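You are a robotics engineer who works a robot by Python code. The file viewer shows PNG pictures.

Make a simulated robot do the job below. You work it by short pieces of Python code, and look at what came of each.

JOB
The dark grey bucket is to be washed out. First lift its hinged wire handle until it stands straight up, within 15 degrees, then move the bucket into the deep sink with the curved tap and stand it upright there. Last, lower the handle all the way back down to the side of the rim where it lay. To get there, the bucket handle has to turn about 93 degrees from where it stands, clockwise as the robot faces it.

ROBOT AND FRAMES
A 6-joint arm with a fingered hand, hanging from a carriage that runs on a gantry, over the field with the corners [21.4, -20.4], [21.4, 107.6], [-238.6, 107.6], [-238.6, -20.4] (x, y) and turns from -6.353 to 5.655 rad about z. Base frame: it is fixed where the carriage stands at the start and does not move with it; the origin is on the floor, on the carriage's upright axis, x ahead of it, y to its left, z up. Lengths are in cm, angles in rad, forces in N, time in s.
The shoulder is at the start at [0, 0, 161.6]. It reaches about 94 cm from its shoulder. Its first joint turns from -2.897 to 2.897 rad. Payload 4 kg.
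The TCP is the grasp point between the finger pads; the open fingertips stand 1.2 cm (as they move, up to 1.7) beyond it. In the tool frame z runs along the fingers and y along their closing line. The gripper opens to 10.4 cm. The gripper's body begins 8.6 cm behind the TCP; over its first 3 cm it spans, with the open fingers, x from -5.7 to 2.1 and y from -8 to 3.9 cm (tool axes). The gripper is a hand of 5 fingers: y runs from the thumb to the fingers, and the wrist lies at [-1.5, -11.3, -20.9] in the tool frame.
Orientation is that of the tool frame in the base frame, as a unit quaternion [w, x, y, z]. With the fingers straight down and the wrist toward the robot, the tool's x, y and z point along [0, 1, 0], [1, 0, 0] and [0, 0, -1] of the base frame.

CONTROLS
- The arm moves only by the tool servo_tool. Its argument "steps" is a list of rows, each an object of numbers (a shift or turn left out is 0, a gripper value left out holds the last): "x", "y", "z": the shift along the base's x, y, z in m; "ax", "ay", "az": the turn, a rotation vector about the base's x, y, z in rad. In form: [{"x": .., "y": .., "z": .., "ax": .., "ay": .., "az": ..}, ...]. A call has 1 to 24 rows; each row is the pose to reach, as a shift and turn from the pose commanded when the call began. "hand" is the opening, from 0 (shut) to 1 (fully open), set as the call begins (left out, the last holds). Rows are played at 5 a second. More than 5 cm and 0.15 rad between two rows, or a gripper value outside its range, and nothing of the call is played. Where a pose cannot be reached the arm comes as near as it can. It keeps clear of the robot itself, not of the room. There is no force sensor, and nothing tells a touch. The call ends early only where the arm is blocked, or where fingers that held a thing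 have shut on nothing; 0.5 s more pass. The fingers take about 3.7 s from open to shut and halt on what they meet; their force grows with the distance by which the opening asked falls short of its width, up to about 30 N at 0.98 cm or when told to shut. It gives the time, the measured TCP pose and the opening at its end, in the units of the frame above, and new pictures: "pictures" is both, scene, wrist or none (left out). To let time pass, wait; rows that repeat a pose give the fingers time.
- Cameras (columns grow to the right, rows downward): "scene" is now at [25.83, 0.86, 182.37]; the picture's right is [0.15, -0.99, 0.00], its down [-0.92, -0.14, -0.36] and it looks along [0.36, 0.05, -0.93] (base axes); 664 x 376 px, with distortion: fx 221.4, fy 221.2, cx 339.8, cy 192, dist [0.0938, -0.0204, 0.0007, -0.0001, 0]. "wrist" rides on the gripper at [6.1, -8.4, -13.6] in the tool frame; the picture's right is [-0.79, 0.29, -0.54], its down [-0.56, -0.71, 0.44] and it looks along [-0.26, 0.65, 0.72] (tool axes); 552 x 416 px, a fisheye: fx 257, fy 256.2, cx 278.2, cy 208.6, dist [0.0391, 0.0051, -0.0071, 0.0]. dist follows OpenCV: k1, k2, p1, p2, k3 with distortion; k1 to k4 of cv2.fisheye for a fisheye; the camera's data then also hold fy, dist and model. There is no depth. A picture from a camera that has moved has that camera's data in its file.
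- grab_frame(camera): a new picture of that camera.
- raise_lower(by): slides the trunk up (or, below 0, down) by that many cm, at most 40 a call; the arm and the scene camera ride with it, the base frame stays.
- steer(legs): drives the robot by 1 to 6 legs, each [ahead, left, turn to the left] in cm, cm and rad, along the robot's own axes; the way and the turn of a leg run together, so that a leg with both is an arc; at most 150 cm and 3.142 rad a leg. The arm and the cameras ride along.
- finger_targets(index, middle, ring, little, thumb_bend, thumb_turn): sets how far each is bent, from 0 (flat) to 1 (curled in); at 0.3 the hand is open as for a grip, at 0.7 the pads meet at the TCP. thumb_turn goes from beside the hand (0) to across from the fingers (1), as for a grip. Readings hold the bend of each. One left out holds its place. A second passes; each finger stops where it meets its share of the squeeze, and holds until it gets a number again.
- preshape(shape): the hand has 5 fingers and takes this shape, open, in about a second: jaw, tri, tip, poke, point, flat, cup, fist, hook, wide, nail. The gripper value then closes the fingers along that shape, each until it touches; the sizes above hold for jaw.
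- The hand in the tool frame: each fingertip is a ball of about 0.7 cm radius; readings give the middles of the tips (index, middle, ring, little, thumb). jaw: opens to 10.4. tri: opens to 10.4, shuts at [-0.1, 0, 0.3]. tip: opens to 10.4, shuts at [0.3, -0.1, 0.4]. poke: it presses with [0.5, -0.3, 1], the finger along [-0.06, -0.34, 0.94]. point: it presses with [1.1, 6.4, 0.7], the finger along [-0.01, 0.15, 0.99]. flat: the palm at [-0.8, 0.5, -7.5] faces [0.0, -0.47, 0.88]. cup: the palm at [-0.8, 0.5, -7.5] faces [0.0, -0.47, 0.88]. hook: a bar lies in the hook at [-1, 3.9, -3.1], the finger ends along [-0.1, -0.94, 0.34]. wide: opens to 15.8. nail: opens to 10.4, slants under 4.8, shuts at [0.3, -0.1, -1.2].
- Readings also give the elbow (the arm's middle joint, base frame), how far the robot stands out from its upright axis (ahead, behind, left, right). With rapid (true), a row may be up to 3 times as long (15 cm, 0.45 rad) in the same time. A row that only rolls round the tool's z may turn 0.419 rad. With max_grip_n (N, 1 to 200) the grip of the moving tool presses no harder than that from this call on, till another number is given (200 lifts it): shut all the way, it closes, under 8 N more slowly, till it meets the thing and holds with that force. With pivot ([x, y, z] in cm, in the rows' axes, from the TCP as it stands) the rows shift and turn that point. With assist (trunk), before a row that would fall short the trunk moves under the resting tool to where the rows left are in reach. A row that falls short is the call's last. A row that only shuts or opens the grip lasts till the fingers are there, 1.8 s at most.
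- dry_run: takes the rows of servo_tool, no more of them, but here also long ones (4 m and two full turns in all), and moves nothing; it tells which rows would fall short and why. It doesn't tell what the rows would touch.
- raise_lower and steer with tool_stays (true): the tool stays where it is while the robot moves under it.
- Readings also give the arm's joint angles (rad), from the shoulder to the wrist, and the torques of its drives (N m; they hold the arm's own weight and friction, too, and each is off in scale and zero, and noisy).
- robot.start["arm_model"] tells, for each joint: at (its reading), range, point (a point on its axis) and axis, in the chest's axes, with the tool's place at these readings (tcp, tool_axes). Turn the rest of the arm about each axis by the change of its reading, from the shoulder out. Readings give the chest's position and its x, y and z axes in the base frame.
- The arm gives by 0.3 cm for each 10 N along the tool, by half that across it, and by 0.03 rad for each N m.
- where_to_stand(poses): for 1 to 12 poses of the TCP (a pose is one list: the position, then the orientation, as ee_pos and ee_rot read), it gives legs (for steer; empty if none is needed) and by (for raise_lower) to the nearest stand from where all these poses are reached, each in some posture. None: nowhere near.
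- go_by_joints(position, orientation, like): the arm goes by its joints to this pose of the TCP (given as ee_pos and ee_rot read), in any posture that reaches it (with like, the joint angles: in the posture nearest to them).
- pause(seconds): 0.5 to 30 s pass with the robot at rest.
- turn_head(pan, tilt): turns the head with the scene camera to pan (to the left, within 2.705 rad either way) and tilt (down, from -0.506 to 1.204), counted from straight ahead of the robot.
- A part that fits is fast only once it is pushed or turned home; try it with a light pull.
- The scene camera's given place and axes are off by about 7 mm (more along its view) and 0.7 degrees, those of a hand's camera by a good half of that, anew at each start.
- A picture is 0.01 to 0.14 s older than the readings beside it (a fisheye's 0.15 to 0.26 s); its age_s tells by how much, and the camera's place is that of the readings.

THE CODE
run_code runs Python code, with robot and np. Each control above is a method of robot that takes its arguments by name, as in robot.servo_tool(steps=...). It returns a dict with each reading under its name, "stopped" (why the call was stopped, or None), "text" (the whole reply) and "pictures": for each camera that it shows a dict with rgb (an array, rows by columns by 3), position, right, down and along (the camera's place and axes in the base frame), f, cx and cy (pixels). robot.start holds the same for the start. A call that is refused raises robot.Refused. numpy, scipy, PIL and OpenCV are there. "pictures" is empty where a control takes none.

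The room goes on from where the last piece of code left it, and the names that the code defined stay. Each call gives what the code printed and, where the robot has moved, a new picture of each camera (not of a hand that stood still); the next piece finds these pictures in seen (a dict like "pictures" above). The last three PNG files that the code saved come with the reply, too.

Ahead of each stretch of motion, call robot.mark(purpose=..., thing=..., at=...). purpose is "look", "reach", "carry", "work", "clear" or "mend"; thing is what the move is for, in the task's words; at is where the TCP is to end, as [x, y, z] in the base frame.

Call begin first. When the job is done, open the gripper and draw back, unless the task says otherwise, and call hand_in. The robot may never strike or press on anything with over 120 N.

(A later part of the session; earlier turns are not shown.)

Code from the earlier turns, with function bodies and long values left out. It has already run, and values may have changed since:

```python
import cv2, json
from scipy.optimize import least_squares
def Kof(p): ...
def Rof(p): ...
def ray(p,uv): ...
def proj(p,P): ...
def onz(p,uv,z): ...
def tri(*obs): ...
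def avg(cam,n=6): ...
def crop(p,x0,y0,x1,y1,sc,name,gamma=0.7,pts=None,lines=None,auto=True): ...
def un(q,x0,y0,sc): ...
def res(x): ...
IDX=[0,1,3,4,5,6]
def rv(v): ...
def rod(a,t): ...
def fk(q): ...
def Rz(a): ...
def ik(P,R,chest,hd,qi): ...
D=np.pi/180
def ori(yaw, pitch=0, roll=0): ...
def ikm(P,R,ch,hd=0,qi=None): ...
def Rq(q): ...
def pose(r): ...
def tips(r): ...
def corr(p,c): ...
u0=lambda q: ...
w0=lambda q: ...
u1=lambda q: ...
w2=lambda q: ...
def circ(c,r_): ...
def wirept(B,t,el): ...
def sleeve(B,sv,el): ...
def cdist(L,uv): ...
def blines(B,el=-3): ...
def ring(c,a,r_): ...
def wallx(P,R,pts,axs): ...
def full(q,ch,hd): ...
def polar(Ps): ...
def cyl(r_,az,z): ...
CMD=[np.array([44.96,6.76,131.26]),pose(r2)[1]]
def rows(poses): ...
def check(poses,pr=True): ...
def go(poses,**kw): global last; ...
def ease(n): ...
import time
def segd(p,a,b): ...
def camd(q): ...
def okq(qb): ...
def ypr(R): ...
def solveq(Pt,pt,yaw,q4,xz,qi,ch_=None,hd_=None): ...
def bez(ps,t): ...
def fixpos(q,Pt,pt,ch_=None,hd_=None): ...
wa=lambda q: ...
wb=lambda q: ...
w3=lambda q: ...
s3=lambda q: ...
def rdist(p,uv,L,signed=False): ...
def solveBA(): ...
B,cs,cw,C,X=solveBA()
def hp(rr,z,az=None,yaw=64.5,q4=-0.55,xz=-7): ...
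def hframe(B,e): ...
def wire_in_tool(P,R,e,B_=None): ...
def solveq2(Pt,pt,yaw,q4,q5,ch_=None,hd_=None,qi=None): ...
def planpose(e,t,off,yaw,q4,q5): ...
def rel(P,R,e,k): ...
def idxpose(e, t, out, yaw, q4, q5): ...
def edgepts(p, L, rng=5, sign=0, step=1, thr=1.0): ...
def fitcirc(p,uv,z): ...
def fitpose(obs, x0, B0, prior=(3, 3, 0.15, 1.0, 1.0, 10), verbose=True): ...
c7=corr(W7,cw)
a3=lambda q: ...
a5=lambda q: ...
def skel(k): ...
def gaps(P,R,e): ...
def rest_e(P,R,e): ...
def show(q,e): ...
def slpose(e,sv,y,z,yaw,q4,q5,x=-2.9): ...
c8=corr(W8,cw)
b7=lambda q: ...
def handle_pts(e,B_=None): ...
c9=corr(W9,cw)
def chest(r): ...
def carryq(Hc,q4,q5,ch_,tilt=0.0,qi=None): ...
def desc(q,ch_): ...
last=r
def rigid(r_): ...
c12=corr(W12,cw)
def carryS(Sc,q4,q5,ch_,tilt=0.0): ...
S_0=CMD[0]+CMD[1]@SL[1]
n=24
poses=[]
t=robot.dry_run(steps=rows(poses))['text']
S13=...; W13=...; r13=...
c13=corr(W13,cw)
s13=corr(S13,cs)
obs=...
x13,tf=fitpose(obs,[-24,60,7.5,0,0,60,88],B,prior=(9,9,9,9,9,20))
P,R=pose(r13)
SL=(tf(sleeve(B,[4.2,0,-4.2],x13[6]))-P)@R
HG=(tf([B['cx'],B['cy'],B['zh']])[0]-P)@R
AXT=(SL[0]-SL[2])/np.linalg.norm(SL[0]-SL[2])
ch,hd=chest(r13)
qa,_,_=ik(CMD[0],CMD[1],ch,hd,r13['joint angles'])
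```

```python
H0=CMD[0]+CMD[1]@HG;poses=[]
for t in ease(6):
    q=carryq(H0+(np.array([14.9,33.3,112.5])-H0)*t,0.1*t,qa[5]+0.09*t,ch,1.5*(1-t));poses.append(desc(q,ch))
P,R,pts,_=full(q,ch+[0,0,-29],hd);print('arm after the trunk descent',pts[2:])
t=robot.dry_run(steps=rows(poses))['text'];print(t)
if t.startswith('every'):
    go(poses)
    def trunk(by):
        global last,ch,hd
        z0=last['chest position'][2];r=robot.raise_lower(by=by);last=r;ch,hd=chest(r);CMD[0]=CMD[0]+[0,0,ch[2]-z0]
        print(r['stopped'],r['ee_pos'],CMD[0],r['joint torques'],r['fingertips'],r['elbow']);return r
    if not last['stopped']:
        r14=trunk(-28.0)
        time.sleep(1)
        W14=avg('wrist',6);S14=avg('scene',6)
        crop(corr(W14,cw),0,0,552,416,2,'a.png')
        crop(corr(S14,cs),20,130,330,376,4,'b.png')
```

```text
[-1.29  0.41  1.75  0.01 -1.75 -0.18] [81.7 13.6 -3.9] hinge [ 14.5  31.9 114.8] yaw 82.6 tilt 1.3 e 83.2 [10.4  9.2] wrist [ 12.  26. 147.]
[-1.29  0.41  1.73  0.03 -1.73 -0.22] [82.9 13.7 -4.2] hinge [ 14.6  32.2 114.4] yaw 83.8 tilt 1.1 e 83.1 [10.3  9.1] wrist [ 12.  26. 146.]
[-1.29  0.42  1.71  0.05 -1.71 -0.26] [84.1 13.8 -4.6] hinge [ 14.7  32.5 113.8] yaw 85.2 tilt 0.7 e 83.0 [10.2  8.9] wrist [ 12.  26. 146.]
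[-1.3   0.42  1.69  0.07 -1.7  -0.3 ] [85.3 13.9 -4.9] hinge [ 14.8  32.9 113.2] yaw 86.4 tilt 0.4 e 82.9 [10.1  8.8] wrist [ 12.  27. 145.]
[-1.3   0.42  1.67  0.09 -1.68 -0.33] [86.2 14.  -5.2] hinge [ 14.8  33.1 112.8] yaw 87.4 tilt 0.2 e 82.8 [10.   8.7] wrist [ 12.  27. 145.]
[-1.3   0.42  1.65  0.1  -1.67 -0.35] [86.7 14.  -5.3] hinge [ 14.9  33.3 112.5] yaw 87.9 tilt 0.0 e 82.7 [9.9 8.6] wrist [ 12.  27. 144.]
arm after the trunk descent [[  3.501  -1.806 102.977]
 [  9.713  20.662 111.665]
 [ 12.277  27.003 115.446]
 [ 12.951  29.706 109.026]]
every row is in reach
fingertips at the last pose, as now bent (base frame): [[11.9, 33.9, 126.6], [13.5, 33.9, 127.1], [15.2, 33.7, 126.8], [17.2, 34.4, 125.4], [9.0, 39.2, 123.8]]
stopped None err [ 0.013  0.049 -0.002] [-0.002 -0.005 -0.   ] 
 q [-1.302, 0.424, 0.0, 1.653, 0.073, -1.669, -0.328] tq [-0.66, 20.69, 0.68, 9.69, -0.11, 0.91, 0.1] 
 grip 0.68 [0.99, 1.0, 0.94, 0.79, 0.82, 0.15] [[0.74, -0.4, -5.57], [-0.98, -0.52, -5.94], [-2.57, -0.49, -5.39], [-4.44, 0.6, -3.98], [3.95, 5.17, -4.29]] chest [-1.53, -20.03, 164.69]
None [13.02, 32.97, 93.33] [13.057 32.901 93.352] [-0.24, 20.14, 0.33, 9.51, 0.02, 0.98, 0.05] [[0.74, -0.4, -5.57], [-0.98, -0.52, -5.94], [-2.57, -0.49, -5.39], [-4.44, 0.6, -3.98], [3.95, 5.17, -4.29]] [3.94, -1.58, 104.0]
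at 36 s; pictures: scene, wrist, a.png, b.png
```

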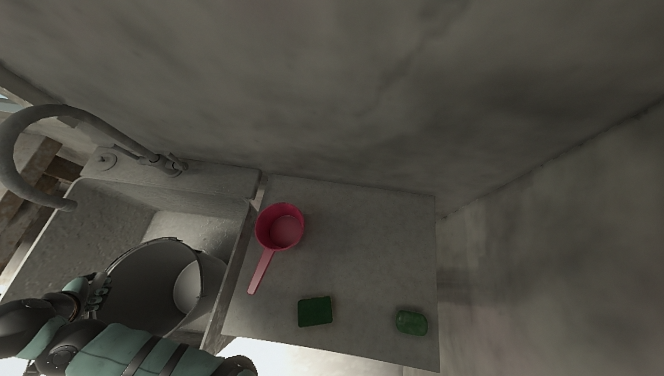

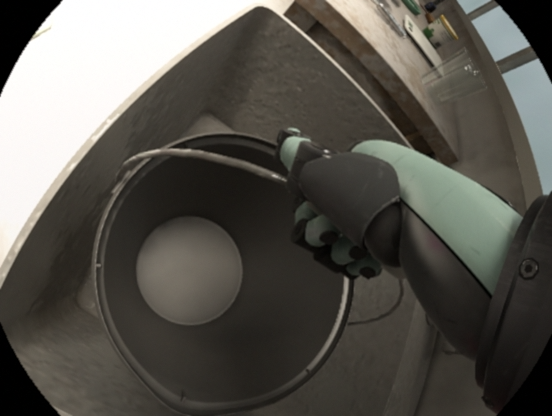

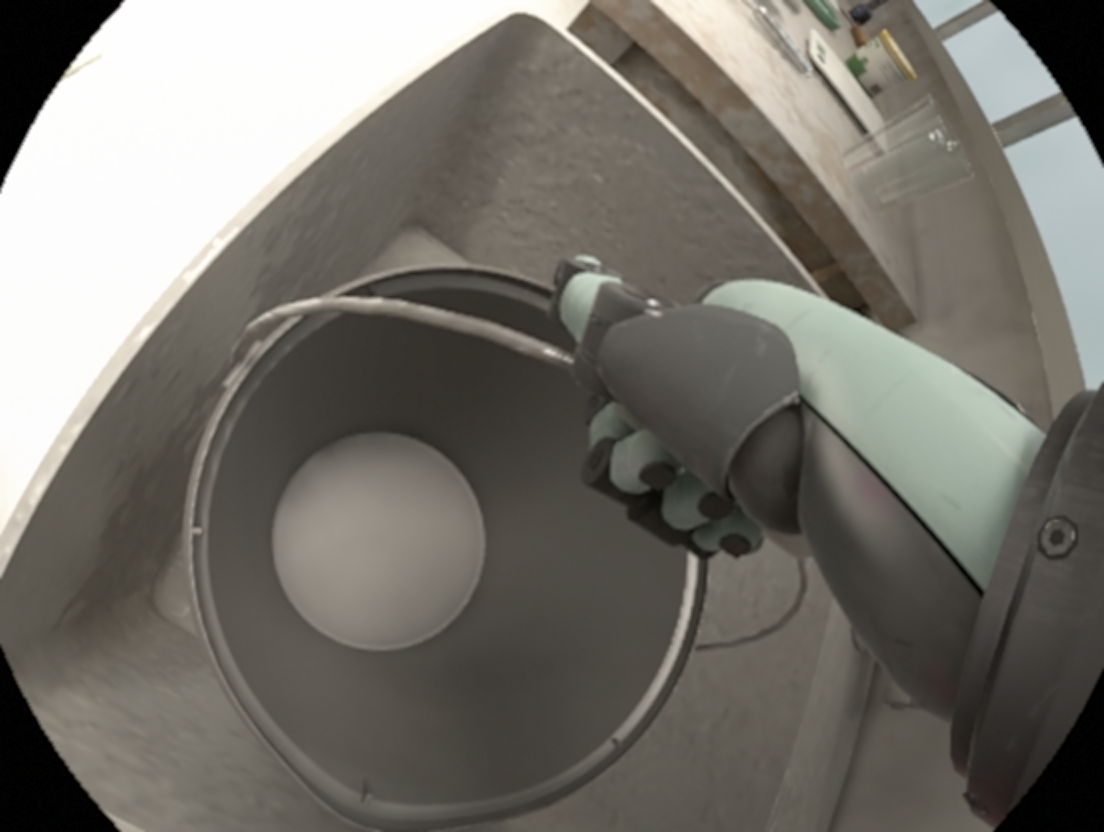

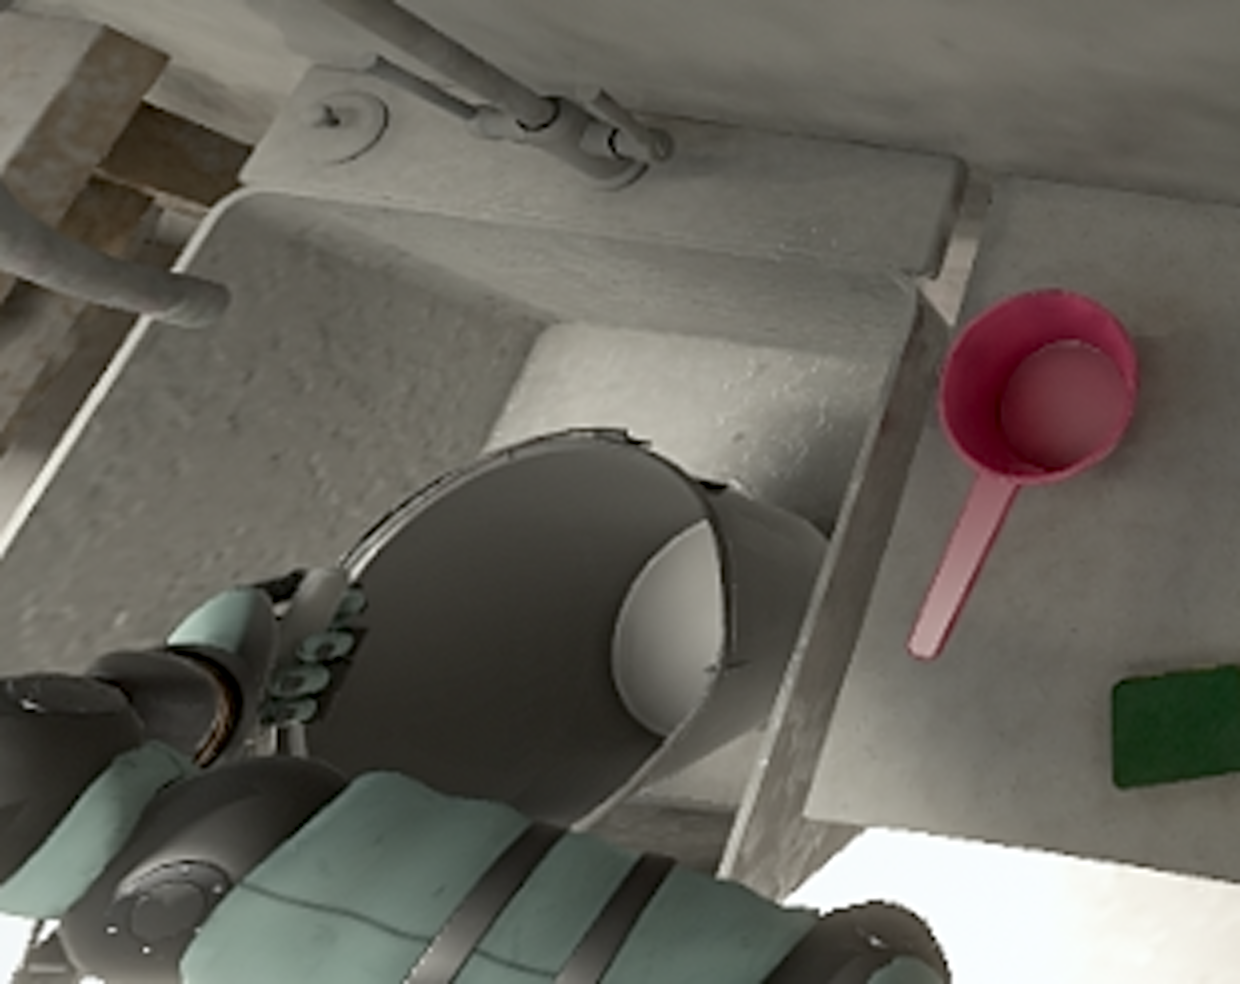

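```python
c14=corr(W14,cw);s14=corr(S14,cs);s4=lambda q:un(q,20,130,4)
print('floorFL',tri((c14,w3((414,223))),(C['S3'],s3((348,617))),(C['S0'],un((308,595),120,170,4))))
print('floorBL',tri((s14,s4((549,324))),(C['S3'],s3((485,272))),(s13,s3((503,277)))))
print('floorFR ray',[onz(c14,w3((148,604)),z) for z in(53,55,57)])
print('counter corner BL',tri((s14,s4((1000,175))),(C['W3'],w3((636,116))),(c9,(157,59)),(c12,a3((357,103))),(C['S3'],s3((855,168)))))
print('counter corner FR',tri((s14,(440,372)),(c7,a3((105,602))),(c8,a3((220,781))),(C['S0'],(467.5,362.3))))
print('ledge corner',tri((s14,s4((965,160))),(C['W3'],w3((654,88))),(c12,a3((330,66))),(C['W0'],un((912,549),0,170,4))))
# bucket's outer base edge in the side view of the last stop
uv=s3([(640,470),(649,510),(640,560),(610,610),(615,435)])
for zb in (83,84,85):
    print(zb,[np.round(rdist(s13,uv,tf(circ([B['cx'],B['cy'],zb],rb)),True)[:,0],2) for rb in(10.0,)])
crop(c14,40,250,140,350,8,'a.png');crop(c14,160,80,260,150,8,'b.png')
```

```text
floorFL (array([-0.046, 64.977, 57.945]), [0.22, 0.35, 0.15])
floorBL (array([42.226, 68.325, 54.229]), [0.12, 0.26, 0.27])
floorFR ray [array([-1.191, 15.917, 53.   ]), array([-0.955, 16.371, 55.   ]), array([-0.718, 16.824, 57.   ])]
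counter corner BL (array([54.998, 10.829, 85.625]), [0.44, 0.25, 0.41, 0.34, 0.58])
counter corner FR (array([  6.147, -48.098,  82.658]), [0.54, 0.18, 0.66, 0.32])
ledge corner (array([56.073, 14.281, 85.451]), [0.41, 0.32, 0.64, 0.03])
83 [array([-0.45, -0.56, -0.65, -0.64, -0.64])]
84 [array([-0.78, -0.95, -1.04, -0.95, -0.83])]
85 [array([-1.12, -1.34, -1.43, -1.28, -1.03])]
at 36 s; pictures: a.png, b.png
```

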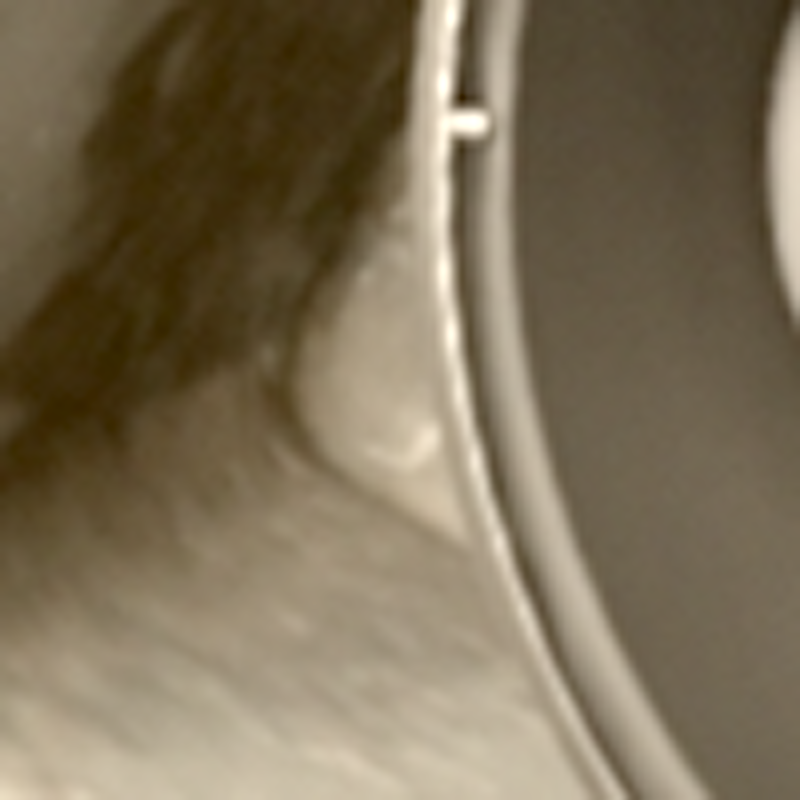

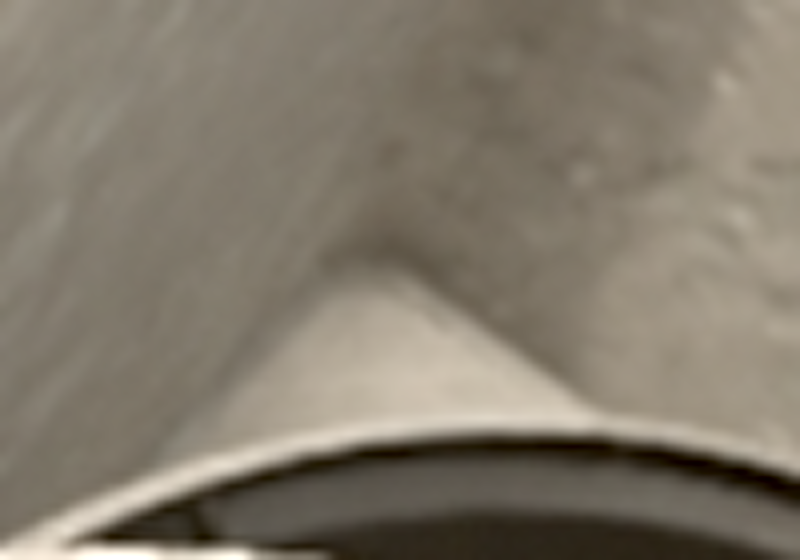

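```python
for z in(54,55,56,57,58): a=onz(c14,(205.8,112.3),z);b=onz(c14,(76,300.8),z);print(z,a,b,(a[1]+b[1])/2)
def basepx():
    p=avg('wrist',2);g=p['rgb'].mean(2)[205:335,125:255].astype(np.float32);return g
g0=basepx();win=cv2.createHanningWindow((130,130),cv2.CV_32F)
tq0=np.array(r14['joint torques'])
for by in(-2.6,-0.7,-0.7,-0.6,-0.6):
    r=trunk(by);d=np.array(r['joint torques'])-tq0;sh=cv2.phaseCorrelate(g0.copy(),basepx(),win)[0]
    print('   dtq',d,'shift',sh)
    if r['stopped'] or (d[1]+d[3]<-2.0) or np.hypot(*sh)>1.5:break
r15=last
W15=avg('wrist',6);S15=avg('scene',6)
crop(corr(W15,cw),0,0,552,416,2,'a.png')
crop(corr(S15,cs),20,130,330,376,4,'b.png')
```

```text
54 [-0.606 67.69  54.   ] [-0.771 16.548 54.   ] 42.11902168528026
55 [-0.497 66.961 55.   ] [-0.658 16.768 55.   ] 41.86436411379776
56 [-0.387 66.232 56.   ] [-0.545 16.987 56.   ] 41.609706542315266
57 [-0.278 65.504 57.   ] [-0.433 17.206 57.   ] 41.35504897083276
58 [-0.168 64.775 58.   ] [-0.32  17.426 58.   ] 41.100391399350265
None [13.06, 33.03, 90.73] [13.057 32.901 90.702] [-0.02, 20.65, 0.24, 9.71, 0.09, 0.94, 0.06] [[0.67, -0.47, -5.56], [-1.0, -0.51, -6.0], [-2.57, -0.49, -5.39], [-4.44, 0.6, -3.98], [3.95, 5.17, -4.29]] [3.43, -1.67, 101.34]
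   dtq [ 0.22  0.51 -0.09  0.2   0.07 -0.04  0.01] shift (0.8878532878901524, -0.9546994887772229)
None [13.13, 33.03, 90.04] [13.057 32.901 90.022] [-0.47, 20.58, 0.52, 9.8, -0.05, 0.95, 0.11] [[0.76, -0.52, -5.69], [-1.0, -0.51, -6.0], [-2.55, -0.59, -5.46], [-4.49, 0.49, -4.14], [3.95, 5.17, -4.29]] [3.6, -1.58, 100.62]
   dtq [-0.23  0.44  0.19  0.29 -0.07 -0.03  0.06] shift (0.2937927806822813, 0.20406415396855948)
None [13.12, 33.04, 89.14] [13.057 32.901 89.272] [0.05, 20.66, 0.42, 9.79, -0.13, 0.95, 0.16] [[0.76, -0.52, -5.69], [-1.0, -0.51, -6.0], [-2.55, -0.59, -5.46], [-4.49, 0.49, -4.14], [3.95, 5.17, -4.29]] [3.7, -1.52, 100.11]
   dtq [ 0.29  0.52  0.09  0.28 -0.15 -0.03  0.11] shift (-0.005735124139462755, 0.3148169461053385)
None [13.14, 33.07, 88.64] [13.057 32.901 88.632] [0.01, 21.03, 0.42, 9.58, 0.06, 0.93, 0.04] [[0.76, -0.52, -5.69], [-0.97, -0.55, -6.01], [-2.55, -0.59, -5.46], [-4.49, 0.49, -4.14], [3.95, 5.17, -4.29]] [3.64, -1.45, 99.35]
   dtq [ 0.25  0.89  0.09  0.07  0.04 -0.05 -0.01] shift (0.14174992744320036, -0.014300790048366707)
None [13.28, 33.31, 88.35] [13.057 32.901 88.042] [-0.38, 16.17, 0.16, 7.19, -0.19, 0.21, 0.14] [[0.71, -0.63, -5.91], [-0.99, -0.66, -6.07], [-2.52, -0.63, -5.54], [-4.49, 0.49, -4.14], [4.64, 4.99, -4.14]] [3.59, -1.49, 98.9]
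   dtq [-0.14 -3.97 -0.17 -2.32 -0.21 -0.77  0.09] shift (-0.3582374059910478, 1.0443809191451265)
at 40 s; pictures: scene, wrist, a.png, b.png
```

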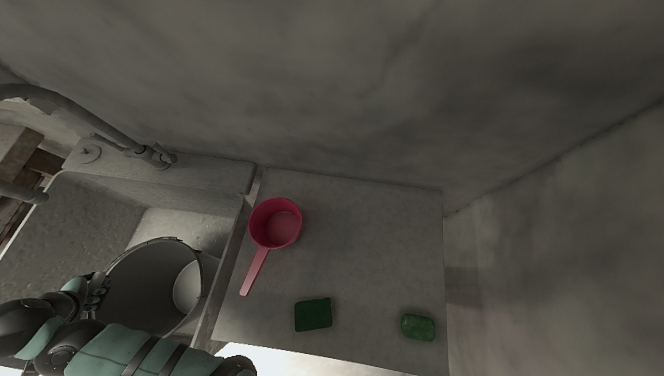

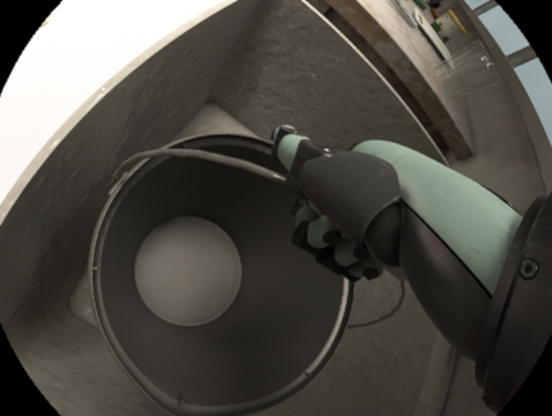

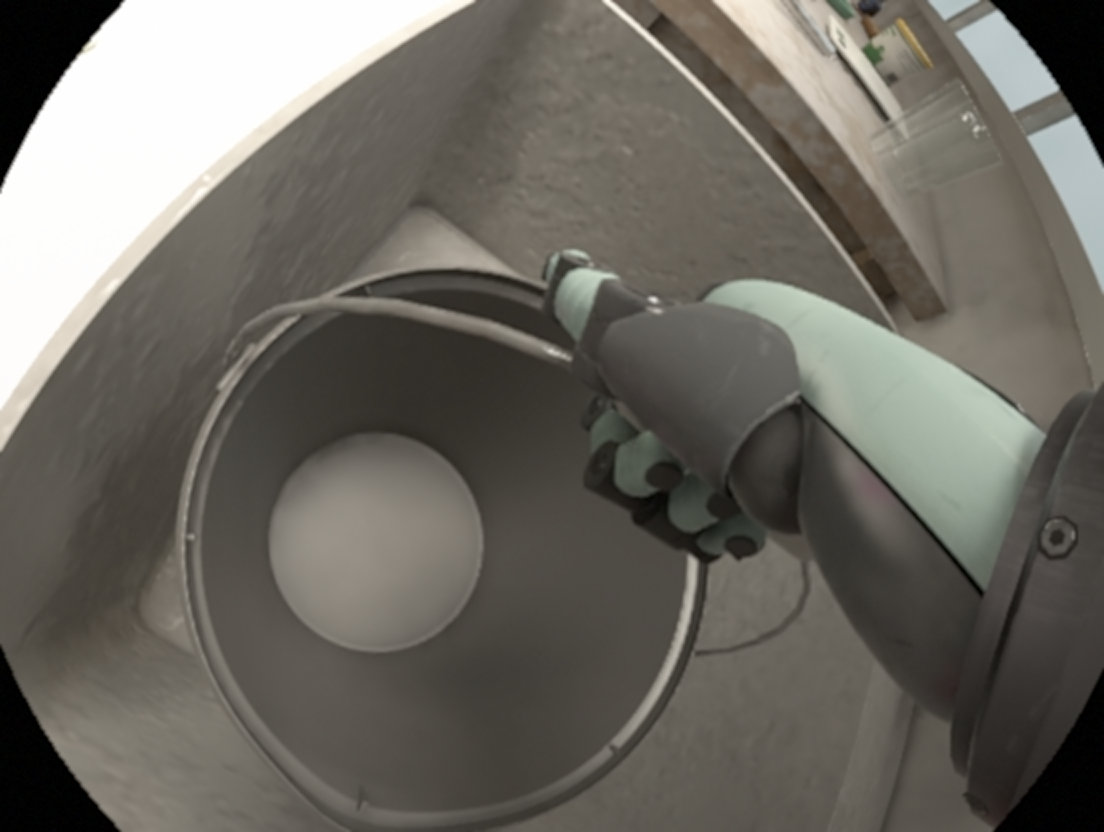

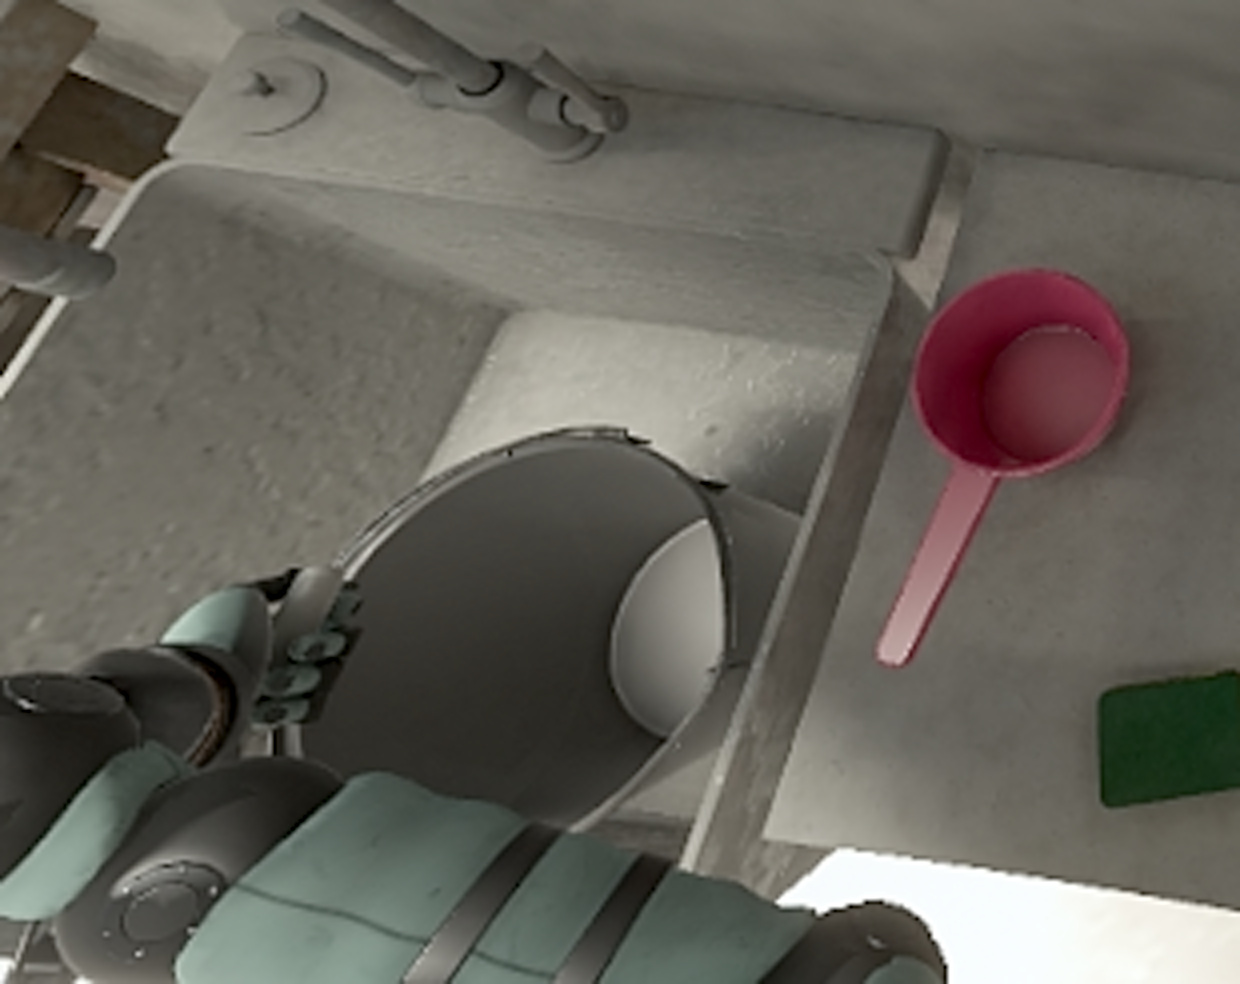

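```python
c15=corr(W15,cw);s15=corr(S15,cs)
obs=[(c15,'rim',w3([(440,266),(440,279),(183,540),(193,560),(208,690),(707,580),(660,712),(560,802),(222,398)])),
(c15,'base',w3([(269,540),(300,618),(378,653),(453,622),(484,545),(378,432),(453,466)])),
(c15,'wire',w3([(255,326),(310,305),(370,304),(460,322),(560,355),(806,582),(783,626),(720,650)])),(s15,'wire',s4([(380,527),(450,475),(540,440)])),
(s15,'rim',s4([(736,600),(723,600),(710,500),(690,740)])),(s15,'base',s4([(610,650),(632,582),(690,527),(630,718)]))]
x15,tf=fitpose(obs,[-24,60,-28,0,0,66,83],B,prior=(9,9,9,9,9,20))
P,R=pose(r15);SL=(tf(sleeve(B,[4.2,0,-4.2],x15[6]))-P)@R;Hc=tf([B['cx'],B['cy'],B['zh']])[0]
print('sleeve in tool',SL,'hinge',Hc)
Bc=dict(B);B=dict(B);B['cx'],B['cy']=Hc[:2];B['zr']=Hc[2]+1.55;B['zh']=Hc[2];B['yaw']=Bc['yaw']+x15[5];print(B,ch,hd,r15['joint angles'])
for dz in(0,-6):
  for e,pit in((80,14),(60,18),(40,20),(20,20),(0,20),(0,10),(0,28)):
    R_=ori(B['yaw'],pit,-4);P_=sleeve(B,0,e)-R_@np.array([-2,2,-4.2]);q,er,pts=ik(P_,R_,ch+[0,0,dz],hd,[-1.3,0.6,0,1.2,0,-1.4,-0.3]);print(dz,e,pit,q[IDX],round(er,2),pts[2],pts[4])
```

```text
fit [-24.059  60.227 -27.784   0.488  -0.327  65.988  80.88 ] sd [0.06  0.093 0.08  0.426 0.428 0.53  0.923] 
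 [ 0.3 -0.3 -2.9 -0.2  2.1  0.  -0.5 -0.6 -1.7 -0.7 -0.6 -0.9 -0.9 -0.4 -0.5 -0.3 -0.3 -0.4 -0.2  0.5 -0.2 -0.2 -0.2  0.4 -0.1 -0.1  0.5  0.6 -0.3
 -0.4  2.2  0.2 -0.  -0.2  0.  -0.   0.   0.   0.1 -0.  -0. ]
sleeve in tool [[ 2.033  0.649 -6.677]
 [-2.15   0.711 -6.304]
 [-6.333  0.772 -5.931]] hinge [14.914 33.208 79.801]
{'cx': np.float64(14.914163377688393), 'cy': np.float64(33.20793413024023), 'zr': np.float64(81.35113487947761), 'ri': np.float64(13.295205277517661), 'ro': np.float64(13.932200863263741), 'zh': np.float64(79.80113487947762), 'a': np.float64(14.521977495510766), 'b': np.float64(14.601857311176847), 'yaw': np.float64(87.48843065644047), 'g': 14.85, 'L': np.float64(4.233124521189356)} [ -1.6  -19.84 131.38] -0.0038999802271804463 [-1.302, 0.428, 0.0, 1.656, 0.082, -1.669, -0.333]
0 80 14 [-1.303  0.456  1.694  0.195 -1.749 -0.443] 0.0 [ 3.739 -0.646 99.282] [ 12.988  26.935 113.805]
0 60 18 [-1.32   0.594  1.414  0.134 -1.672 -0.374] 0.0 [  4.469   3.525 102.321] [ 13.254  33.152 112.617]
0 40 20 [-1.281  0.716  1.098 -0.293 -1.509  0.013] 0.01 [  6.347   6.483 105.474] [ 13.45   37.802 109.553]
0 20 20 [-1.325  0.801  0.799 -0.019 -1.297 -0.22 ] 0.0 [  5.698   8.839 107.897] [ 13.574  40.373 105.088]
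0 0 20 [-1.33   0.971  0.296 -0.007 -0.965 -0.228] 0.01 [  6.432  12.325 113.267] [ 13.609  41.259 100.01 ]
0 0 10 [-1.309  0.731  0.727 -0.083 -0.983 -0.171] 0.0 [  5.731   7.065 105.894] [13.463 37.868 98.512]
0 0 28 [-1.344  1.117  0.035  0.035 -0.974 -0.255] 2.09 [  5.97   12.571 113.509] [ 13.255  42.069 101.643]
-6 80 14 [-1.292  0.536  1.767  0.119 -1.901 -0.374] 0.01 [ 4.659  1.681 94.969] [ 12.974  26.934 113.807]
-6 60 18 [-1.311  0.657  1.497  0.069 -1.818 -0.316] 0.0 [ 5.154  5.197 97.908] [ 13.257  33.152 112.617]
-6 40 20 [-1.326  0.747  1.226  0.049 -1.67  -0.287] 0.01 [  5.367   7.574 100.337] [ 13.453  37.8   109.554]
-6 20 20 [-1.318  0.803  0.979 -0.076 -1.479 -0.169] 0.01 [  5.909   8.835 101.959] [ 13.564  40.378 105.087]
-6 0 20 [-1.329  0.84   0.752 -0.015 -1.289 -0.221] 0.0 [  5.818   9.733 103.074] [ 13.613  41.265 100.009]
-6 0 10 [-1.302  0.7    0.97  -0.133 -1.194 -0.122] 0.0 [ 5.688  6.239 99.037] [13.46  37.868 98.512]
-6 0 28 [-1.349  1.056  0.338  0.078 -1.228 -0.296] 0.0 [  6.141  13.848 110.137] [ 13.737  44.142 100.766]
at 40 s; pictures: none, as the robot has not moved
```

```python
def solveq3(Pt,pt,yaw,q4,pitch,ch_=None):
    ch_=ch if ch_ is None else ch_
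    def mk(x): return np.array([x[0],x[1],0,x[2],q4,x[3],x[4]])
    def f(x):
        P,R,_,_=full(mk(x),ch_,hd)
        return np.r_[P+R@pt-Pt,((np.arctan2(R[1,0],R[0,0])/D-90-yaw+180)%360-180)*0.3,(np.arctan2(-R[2,1],-R[2,2])/D-pitch)*0.3]
    o=least_squares(f,[-1.3,0.6,1.2,-1.4,-.3]);
    if o.cost>1e-3:print('unreached',o.cost)
    return mk(o.x)
qa,_,_=ik(CMD[0],CMD[1],ch,hd,r15['joint angles']);yaw0=np.arctan2(CMD[1][1,0],CMD[1][0,0])/D-90;print(qa,yaw0%360)
poses=[(CMD[0].copy(),CMD[1].copy())]
for e,y,z,q4,pit in((80,0.9,-5.9,0.1,14.3),(77.5,1.2,-5.5,0.1,14.8),(74,1.45,-5.25,0.09,15.5),(70,1.55,-5.15,0.08,16.3),(66,1.55,-5.1,0.07,17),(62,1.55,-5.1,0.06,17.7),(58.5,1.55,-5.1,0.05,18.3),(56,1.55,-5.1,0.04,18.7)):
    q=solveq3(sleeve(B,0,e),np.array([-2.15,y,z]),87.5,q4,pit);P,R,_,_=full(q,ch,hd);poses.append((P,R));print(e,q[IDX],ypr(R),P)
t=robot.dry_run(steps=rows(poses))['text'];print(t)
if t.startswith('every'):
    robot.mark(purpose="work",thing="bucket handle",at=[13.5,46.5,77])
    r16=go(poses,hand=0.65)
    time.sleep(1)
    W16=avg('wrist',6);S16=avg('scene',6)
    crop(corr(W16,cw),0,100,460,416,3,'a.png',lines=blines(B,56),pts=tips(r16))
    crop(corr(S16,cs),20,200,240,376,5,'b.png',lines=blines(B,56),pts=tips(r16))
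```

```text
[-1.303  0.421  0.     1.66   0.102 -1.672 -0.354] 88.0238757010055
80 [-1.301  0.447  1.642  0.1   -1.685 -0.344] [86.258 14.247 -5.035] [13.252 33.53  88.768]
77.5 [-1.304  0.466  1.624  0.1   -1.696 -0.34 ] [86.279 14.751 -4.785] [13.206 33.932 89.131]
74 [-1.306  0.49   1.589  0.09  -1.698 -0.327] [86.265 15.452 -4.627] [13.193 34.577 89.251]
70 [-1.309  0.519  1.539  0.08  -1.689 -0.314] [86.242 16.253 -4.487] [13.205 35.43  89.099]
66 [-1.312  0.546  1.482  0.07  -1.673 -0.301] [86.216 16.953 -4.397] [13.231 36.351 88.798]
62 [-1.315  0.573  1.424  0.06  -1.653 -0.288] [86.19  17.653 -4.313] [13.259 37.228 88.383]
58.5 [-1.317  0.597  1.371  0.05  -1.634 -0.275] [86.168 18.253 -4.246] [13.283 37.97  87.967]
56 [-1.318  0.613  1.332  0.04  -1.619 -0.264] [86.15  18.653 -4.214] [13.301 38.484 87.639]
every row is in reach
fingertips at the last pose, as now bent (base frame): [[12.3, 40.0, 93.3], [14.0, 40.0, 93.6], [15.6, 39.6, 93.3], [17.6, 40.2, 91.6], [8.8, 44.9, 89.7]]
stopped None err [ 0.079  0.316 -0.089] [-0.004 -0.002  0.005] 
 q [-1.319, 0.623, 0.0, 1.312, 0.058, -1.614, -0.283] tq [-0.62, 21.86, 0.36, 9.09, 0.13, 0.57, 0.06] 
 grip 2.56 [0.77, 0.74, 0.75, 0.78, 0.74, 0.14] [[0.8, 1.61, -2.64], [-0.99, 1.78, -2.14], [-2.8, 1.36, -2.75], [-4.53, 0.71, -4.04], [4.89, 4.83, -4.1]] chest [-1.64, -19.88, 131.37]
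at 43 s; pictures: scene, wrist, a.png, b.png
```

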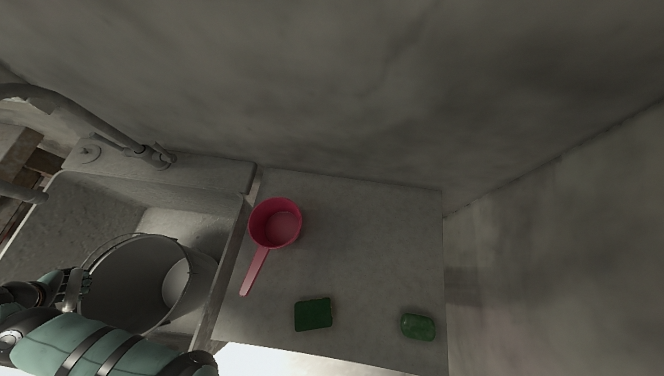

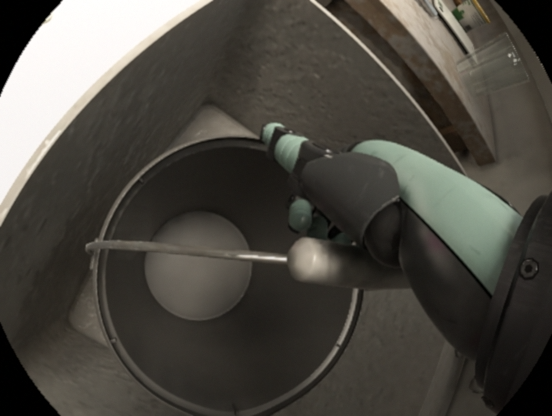

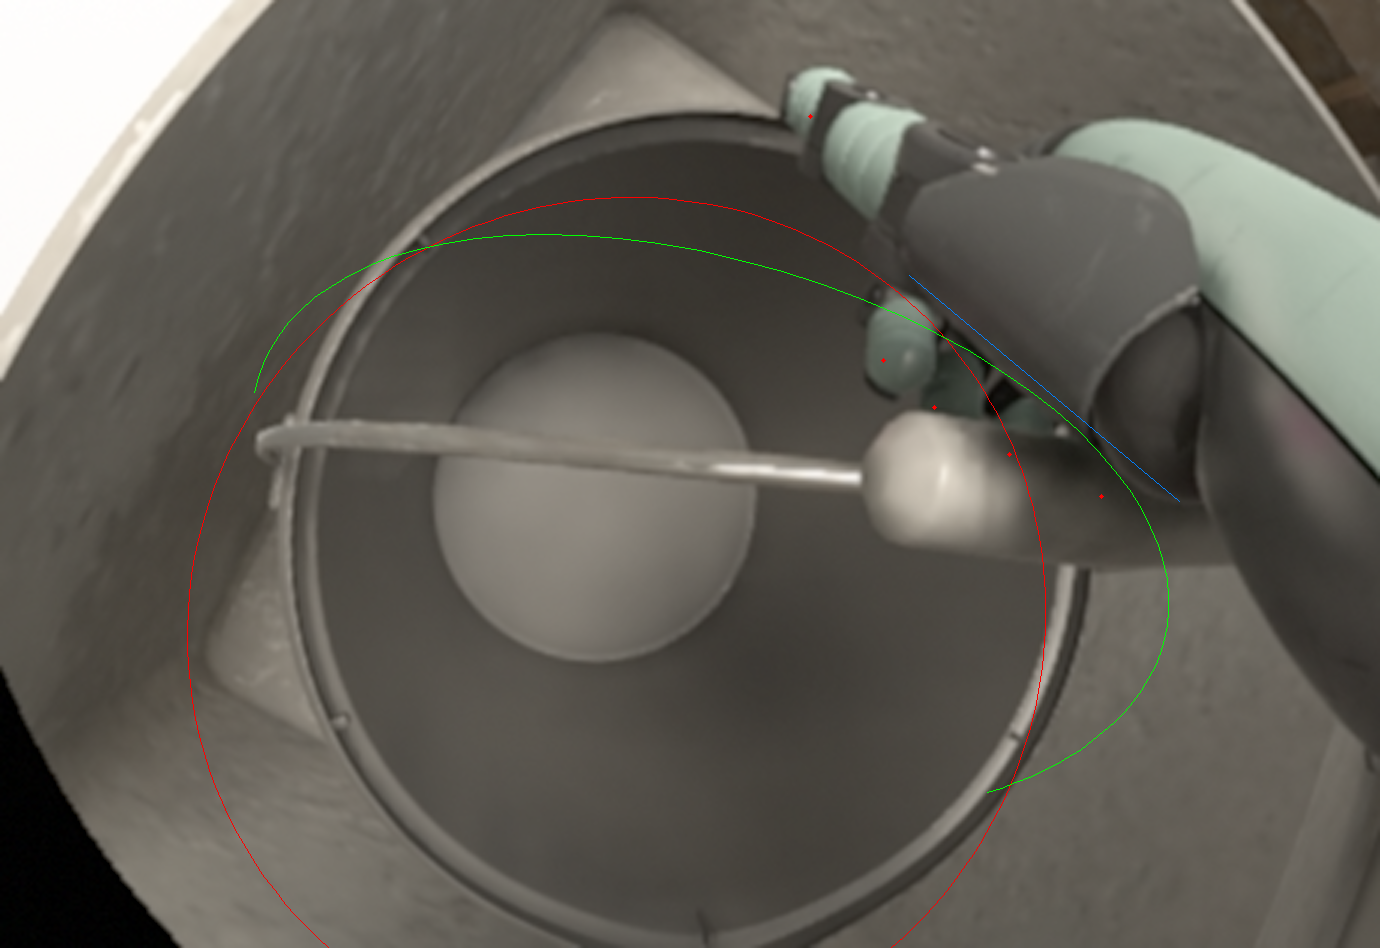

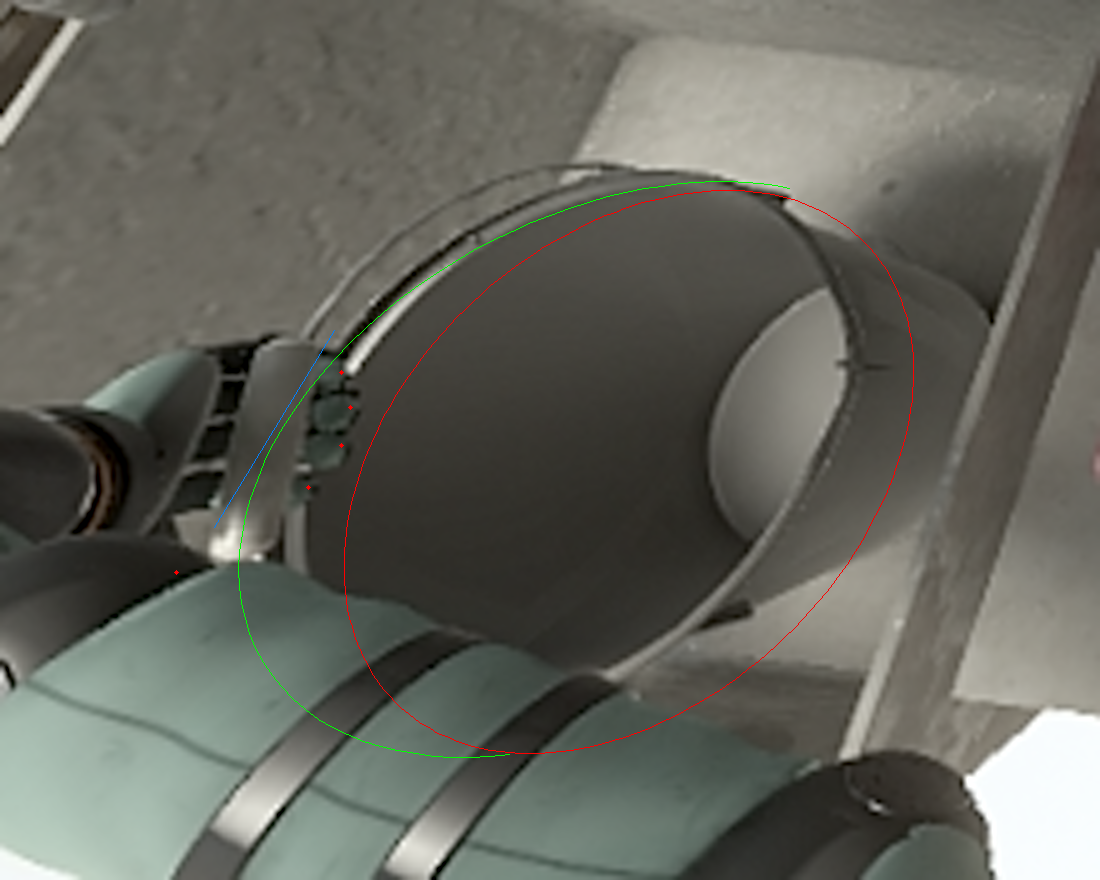

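```python
c16=corr(W16,cw);s16=corr(S16,cs);s5=lambda q:un(q,20,200,5)
obs=[(c16,'rim',a3([(690,110),(520,155),(400,243),(282,560),(330,745),(480,895),(1090,580),(1040,735),(900,885)])),
(c16,'base',a3([(433,500),(480,615),(597,662),(710,615),(757,510),(595,333),(710,380),(482,380)])),
(c16,'wire',a3([(300,434),(400,435),(520,448),(680,465),(850,478)])),(s16,'wire',s5([(325,310),(400,237),(490,184),(580,165),(660,169)])),
(s16,'gR',s5((287,348))),(s16,'gL',s5((240,535))),(c16,'gL',a3((925,478))),
(s16,'rim',s5([(400,300),(500,226),(863,370),(830,255),(800,510),(700,625)])),(s16,'base',s5([(708,440),(735,360),(800,297),(735,525)]))]
x16,tf=fitpose(obs,[0,4,0,0,0,20,75],B,prior=(9,9,9,9,9,20))
P,R=pose(r16);SL=(tf(sleeve(B,[4.2,0,-4.2],x16[6]))-P)@R;Hc=tf([B['cx'],B['cy'],B['zh']])[0]
print('sleeve in tool',SL,'hinge',Hc)
```

```text
fit [ 1.004  4.135 -0.083  3.524  2.111 21.025 78.026] sd [0.058 0.097 0.095 1.1   0.377 0.503 1.361] 
 [-0.3  0.6  1.8  0.8  0.7 -1.2 -0.6  0.6  0.4 -2.2 10.  32.9 60.7 64.4 10.2 34.1 -2.5 -0.7 -0.5  0.3  0.7 -0.5 -0.4 -0.   0.   0.3 -0.   1.  -2.2
  0.2 -0.2  0.5 -0.3  0.7  0.6  0.3 -0.4 -0.6  0.2  1.6  1.2 -4.4 -4.6  0.1  0.  -0.   0.4  0.2  0.1]
sleeve in tool [[ 1.352 -3.086 -6.397]
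 [-2.56  -1.566 -6.555]
 [-6.472 -0.045 -6.712]] hinge [15.918 37.343 79.718]
at 43 s; pictures: none, as the robot has not moved
```

```python
def fitpose(obs,x0,B0,prior=(9,9,9,9,9,30),verbose=True):
    o_=np.array([B0['cx'],B0['cy'],B0['zh']])
    def tf(x,Q): return (np.atleast_2d(Q)-o_)@(rv([x[3]*D,x[4]*D,0])@Rz(x[5]*D)).T+o_+x[:3]
    def f(x):
        r=[]
        for p,k,uv in obs:
            if k=='rim': d=rdist(p,uv,tf(x,circ(o_+[0,0,1.44],13.62)));r+=list((d[:,0]-0.33)*d[:,1])
            elif k=='rimo':
                L=tf(x,circ(o_+[0,0,1.44],13.62));d=rdist(p,uv,L,True);sg=-np.sign(rdist(p,[proj(p,L.mean(0))],L,True)[0,0]);r+=list((sg*d[:,0]-0.33)*d[:,1])
            elif k=='base': d=rdist(p,uv,tf(x,circ(o_+[0,0,-23.3],9.9)),True);r+=list(d[:,0]*d[:,1]*0.7)
            elif k in('wL','wR'): d=rdist(p,uv,tf(x,wirept(B0,np.linspace(5,(60 if k=='wL' and EDGE else 95),46)*(1 if k=='wL' else -1),x[6])),True);r+=list(d[:,0]*np.minimum(d[:,1],12)*0.7)
            elif k=='gL': r+=list((proj(p,tf(x,sleeve(B0,B0['L'],x[6])))-uv)*0.3)
            elif k=='gR': r+=list((proj(p,tf(x,sleeve(B0,-B0['L'],x[6])))-uv)*0.3)
        return np.r_[r,(x[:6]-np.array(x0[:6]))/prior]
    o=least_squares(f,np.array(x0,float));o=least_squares(f,o.x,loss='soft_l1')
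    if verbose: print('fit',o.x,'sd',np.sqrt(np.diag(np.linalg.inv(o.jac.T@o.jac))),'\n',o.fun.round(1))
    return o.x,(lambda Q:tf(o.x,Q))
EDGE=True
obs[0]=(c16,'rimo',obs[0][2]);obs[2]=(c16,'wL',obs[2][2][1:]);obs[3]=(s16,'wR',obs[3][2])
x16,tf=fitpose(obs,[1,4,0,0,0,21,80],B)
P,R=pose(r16);SL=(tf(sleeve(B,[4.2,0,-4.2],x16[6]))-P)@R;Hc=tf([B['cx'],B['cy'],B['zh']])[0]
print('sleeve in tool',SL,'hinge',Hc,'base',tf([B['cx'],B['cy'],B['zh']-24.2]))
crop(c16,0,100,460,416,3,'a.png',lines=[tf(l) for l in blines(B,x16[6])])
crop(s16,20,200,240,376,5,'b.png',lines=[tf(l) for l in blines(B,x16[6])])
print(robot.dry_run(steps=[dict(z=0.0)])['text'],tips(r16))
```

```text
fit [ 0.853  4.275 -0.076  0.508  0.887 21.419 81.97 ] sd [0.054 0.084 0.09  0.439 0.349 0.862 0.846] 
 [-0.  -0.4  0.4  0.2  0.4 -1.9  0.3  0.1 -1.3 -0.8 -1.2 -0.9 -1.  -0.7 -0.2 -0.5 -0.5 -0.2  0.2  0.3 -0.3  0.4  0.   0.1 -0.1  0.5  0.3 -0.9  0.
  0.2 -0.7 -0.1 -0.   0.2  1.7 -0.1  0.4  0.5  0.2 -0.4 -0.8  0.7 -0.   0.  -0.   0.1  0.1  0. ]
sleeve in tool [[ 1.494 -3.172 -6.396]
 [-2.409 -1.633 -6.576]
 [-6.313 -0.094 -6.757]] hinge [15.767 37.483 79.725] base [[15.393 37.697 55.529]]
every row is in reach
fingertips at the last pose, as now bent (base frame): [[12.5, 41.0, 89.6], [14.3, 41.0, 89.2], [16.1, 40.6, 90.0], [17.7, 40.4, 91.5], [8.5, 44.8, 89.6]] [[12.534 41.214 89.462]
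 [14.356 41.142 89.063]
 [16.101 40.875 89.904]
 [17.716 40.616 91.455]
 [ 8.57  44.891 89.506]]
at 43 s; pictures: scene, wrist, a.png, b.png
```

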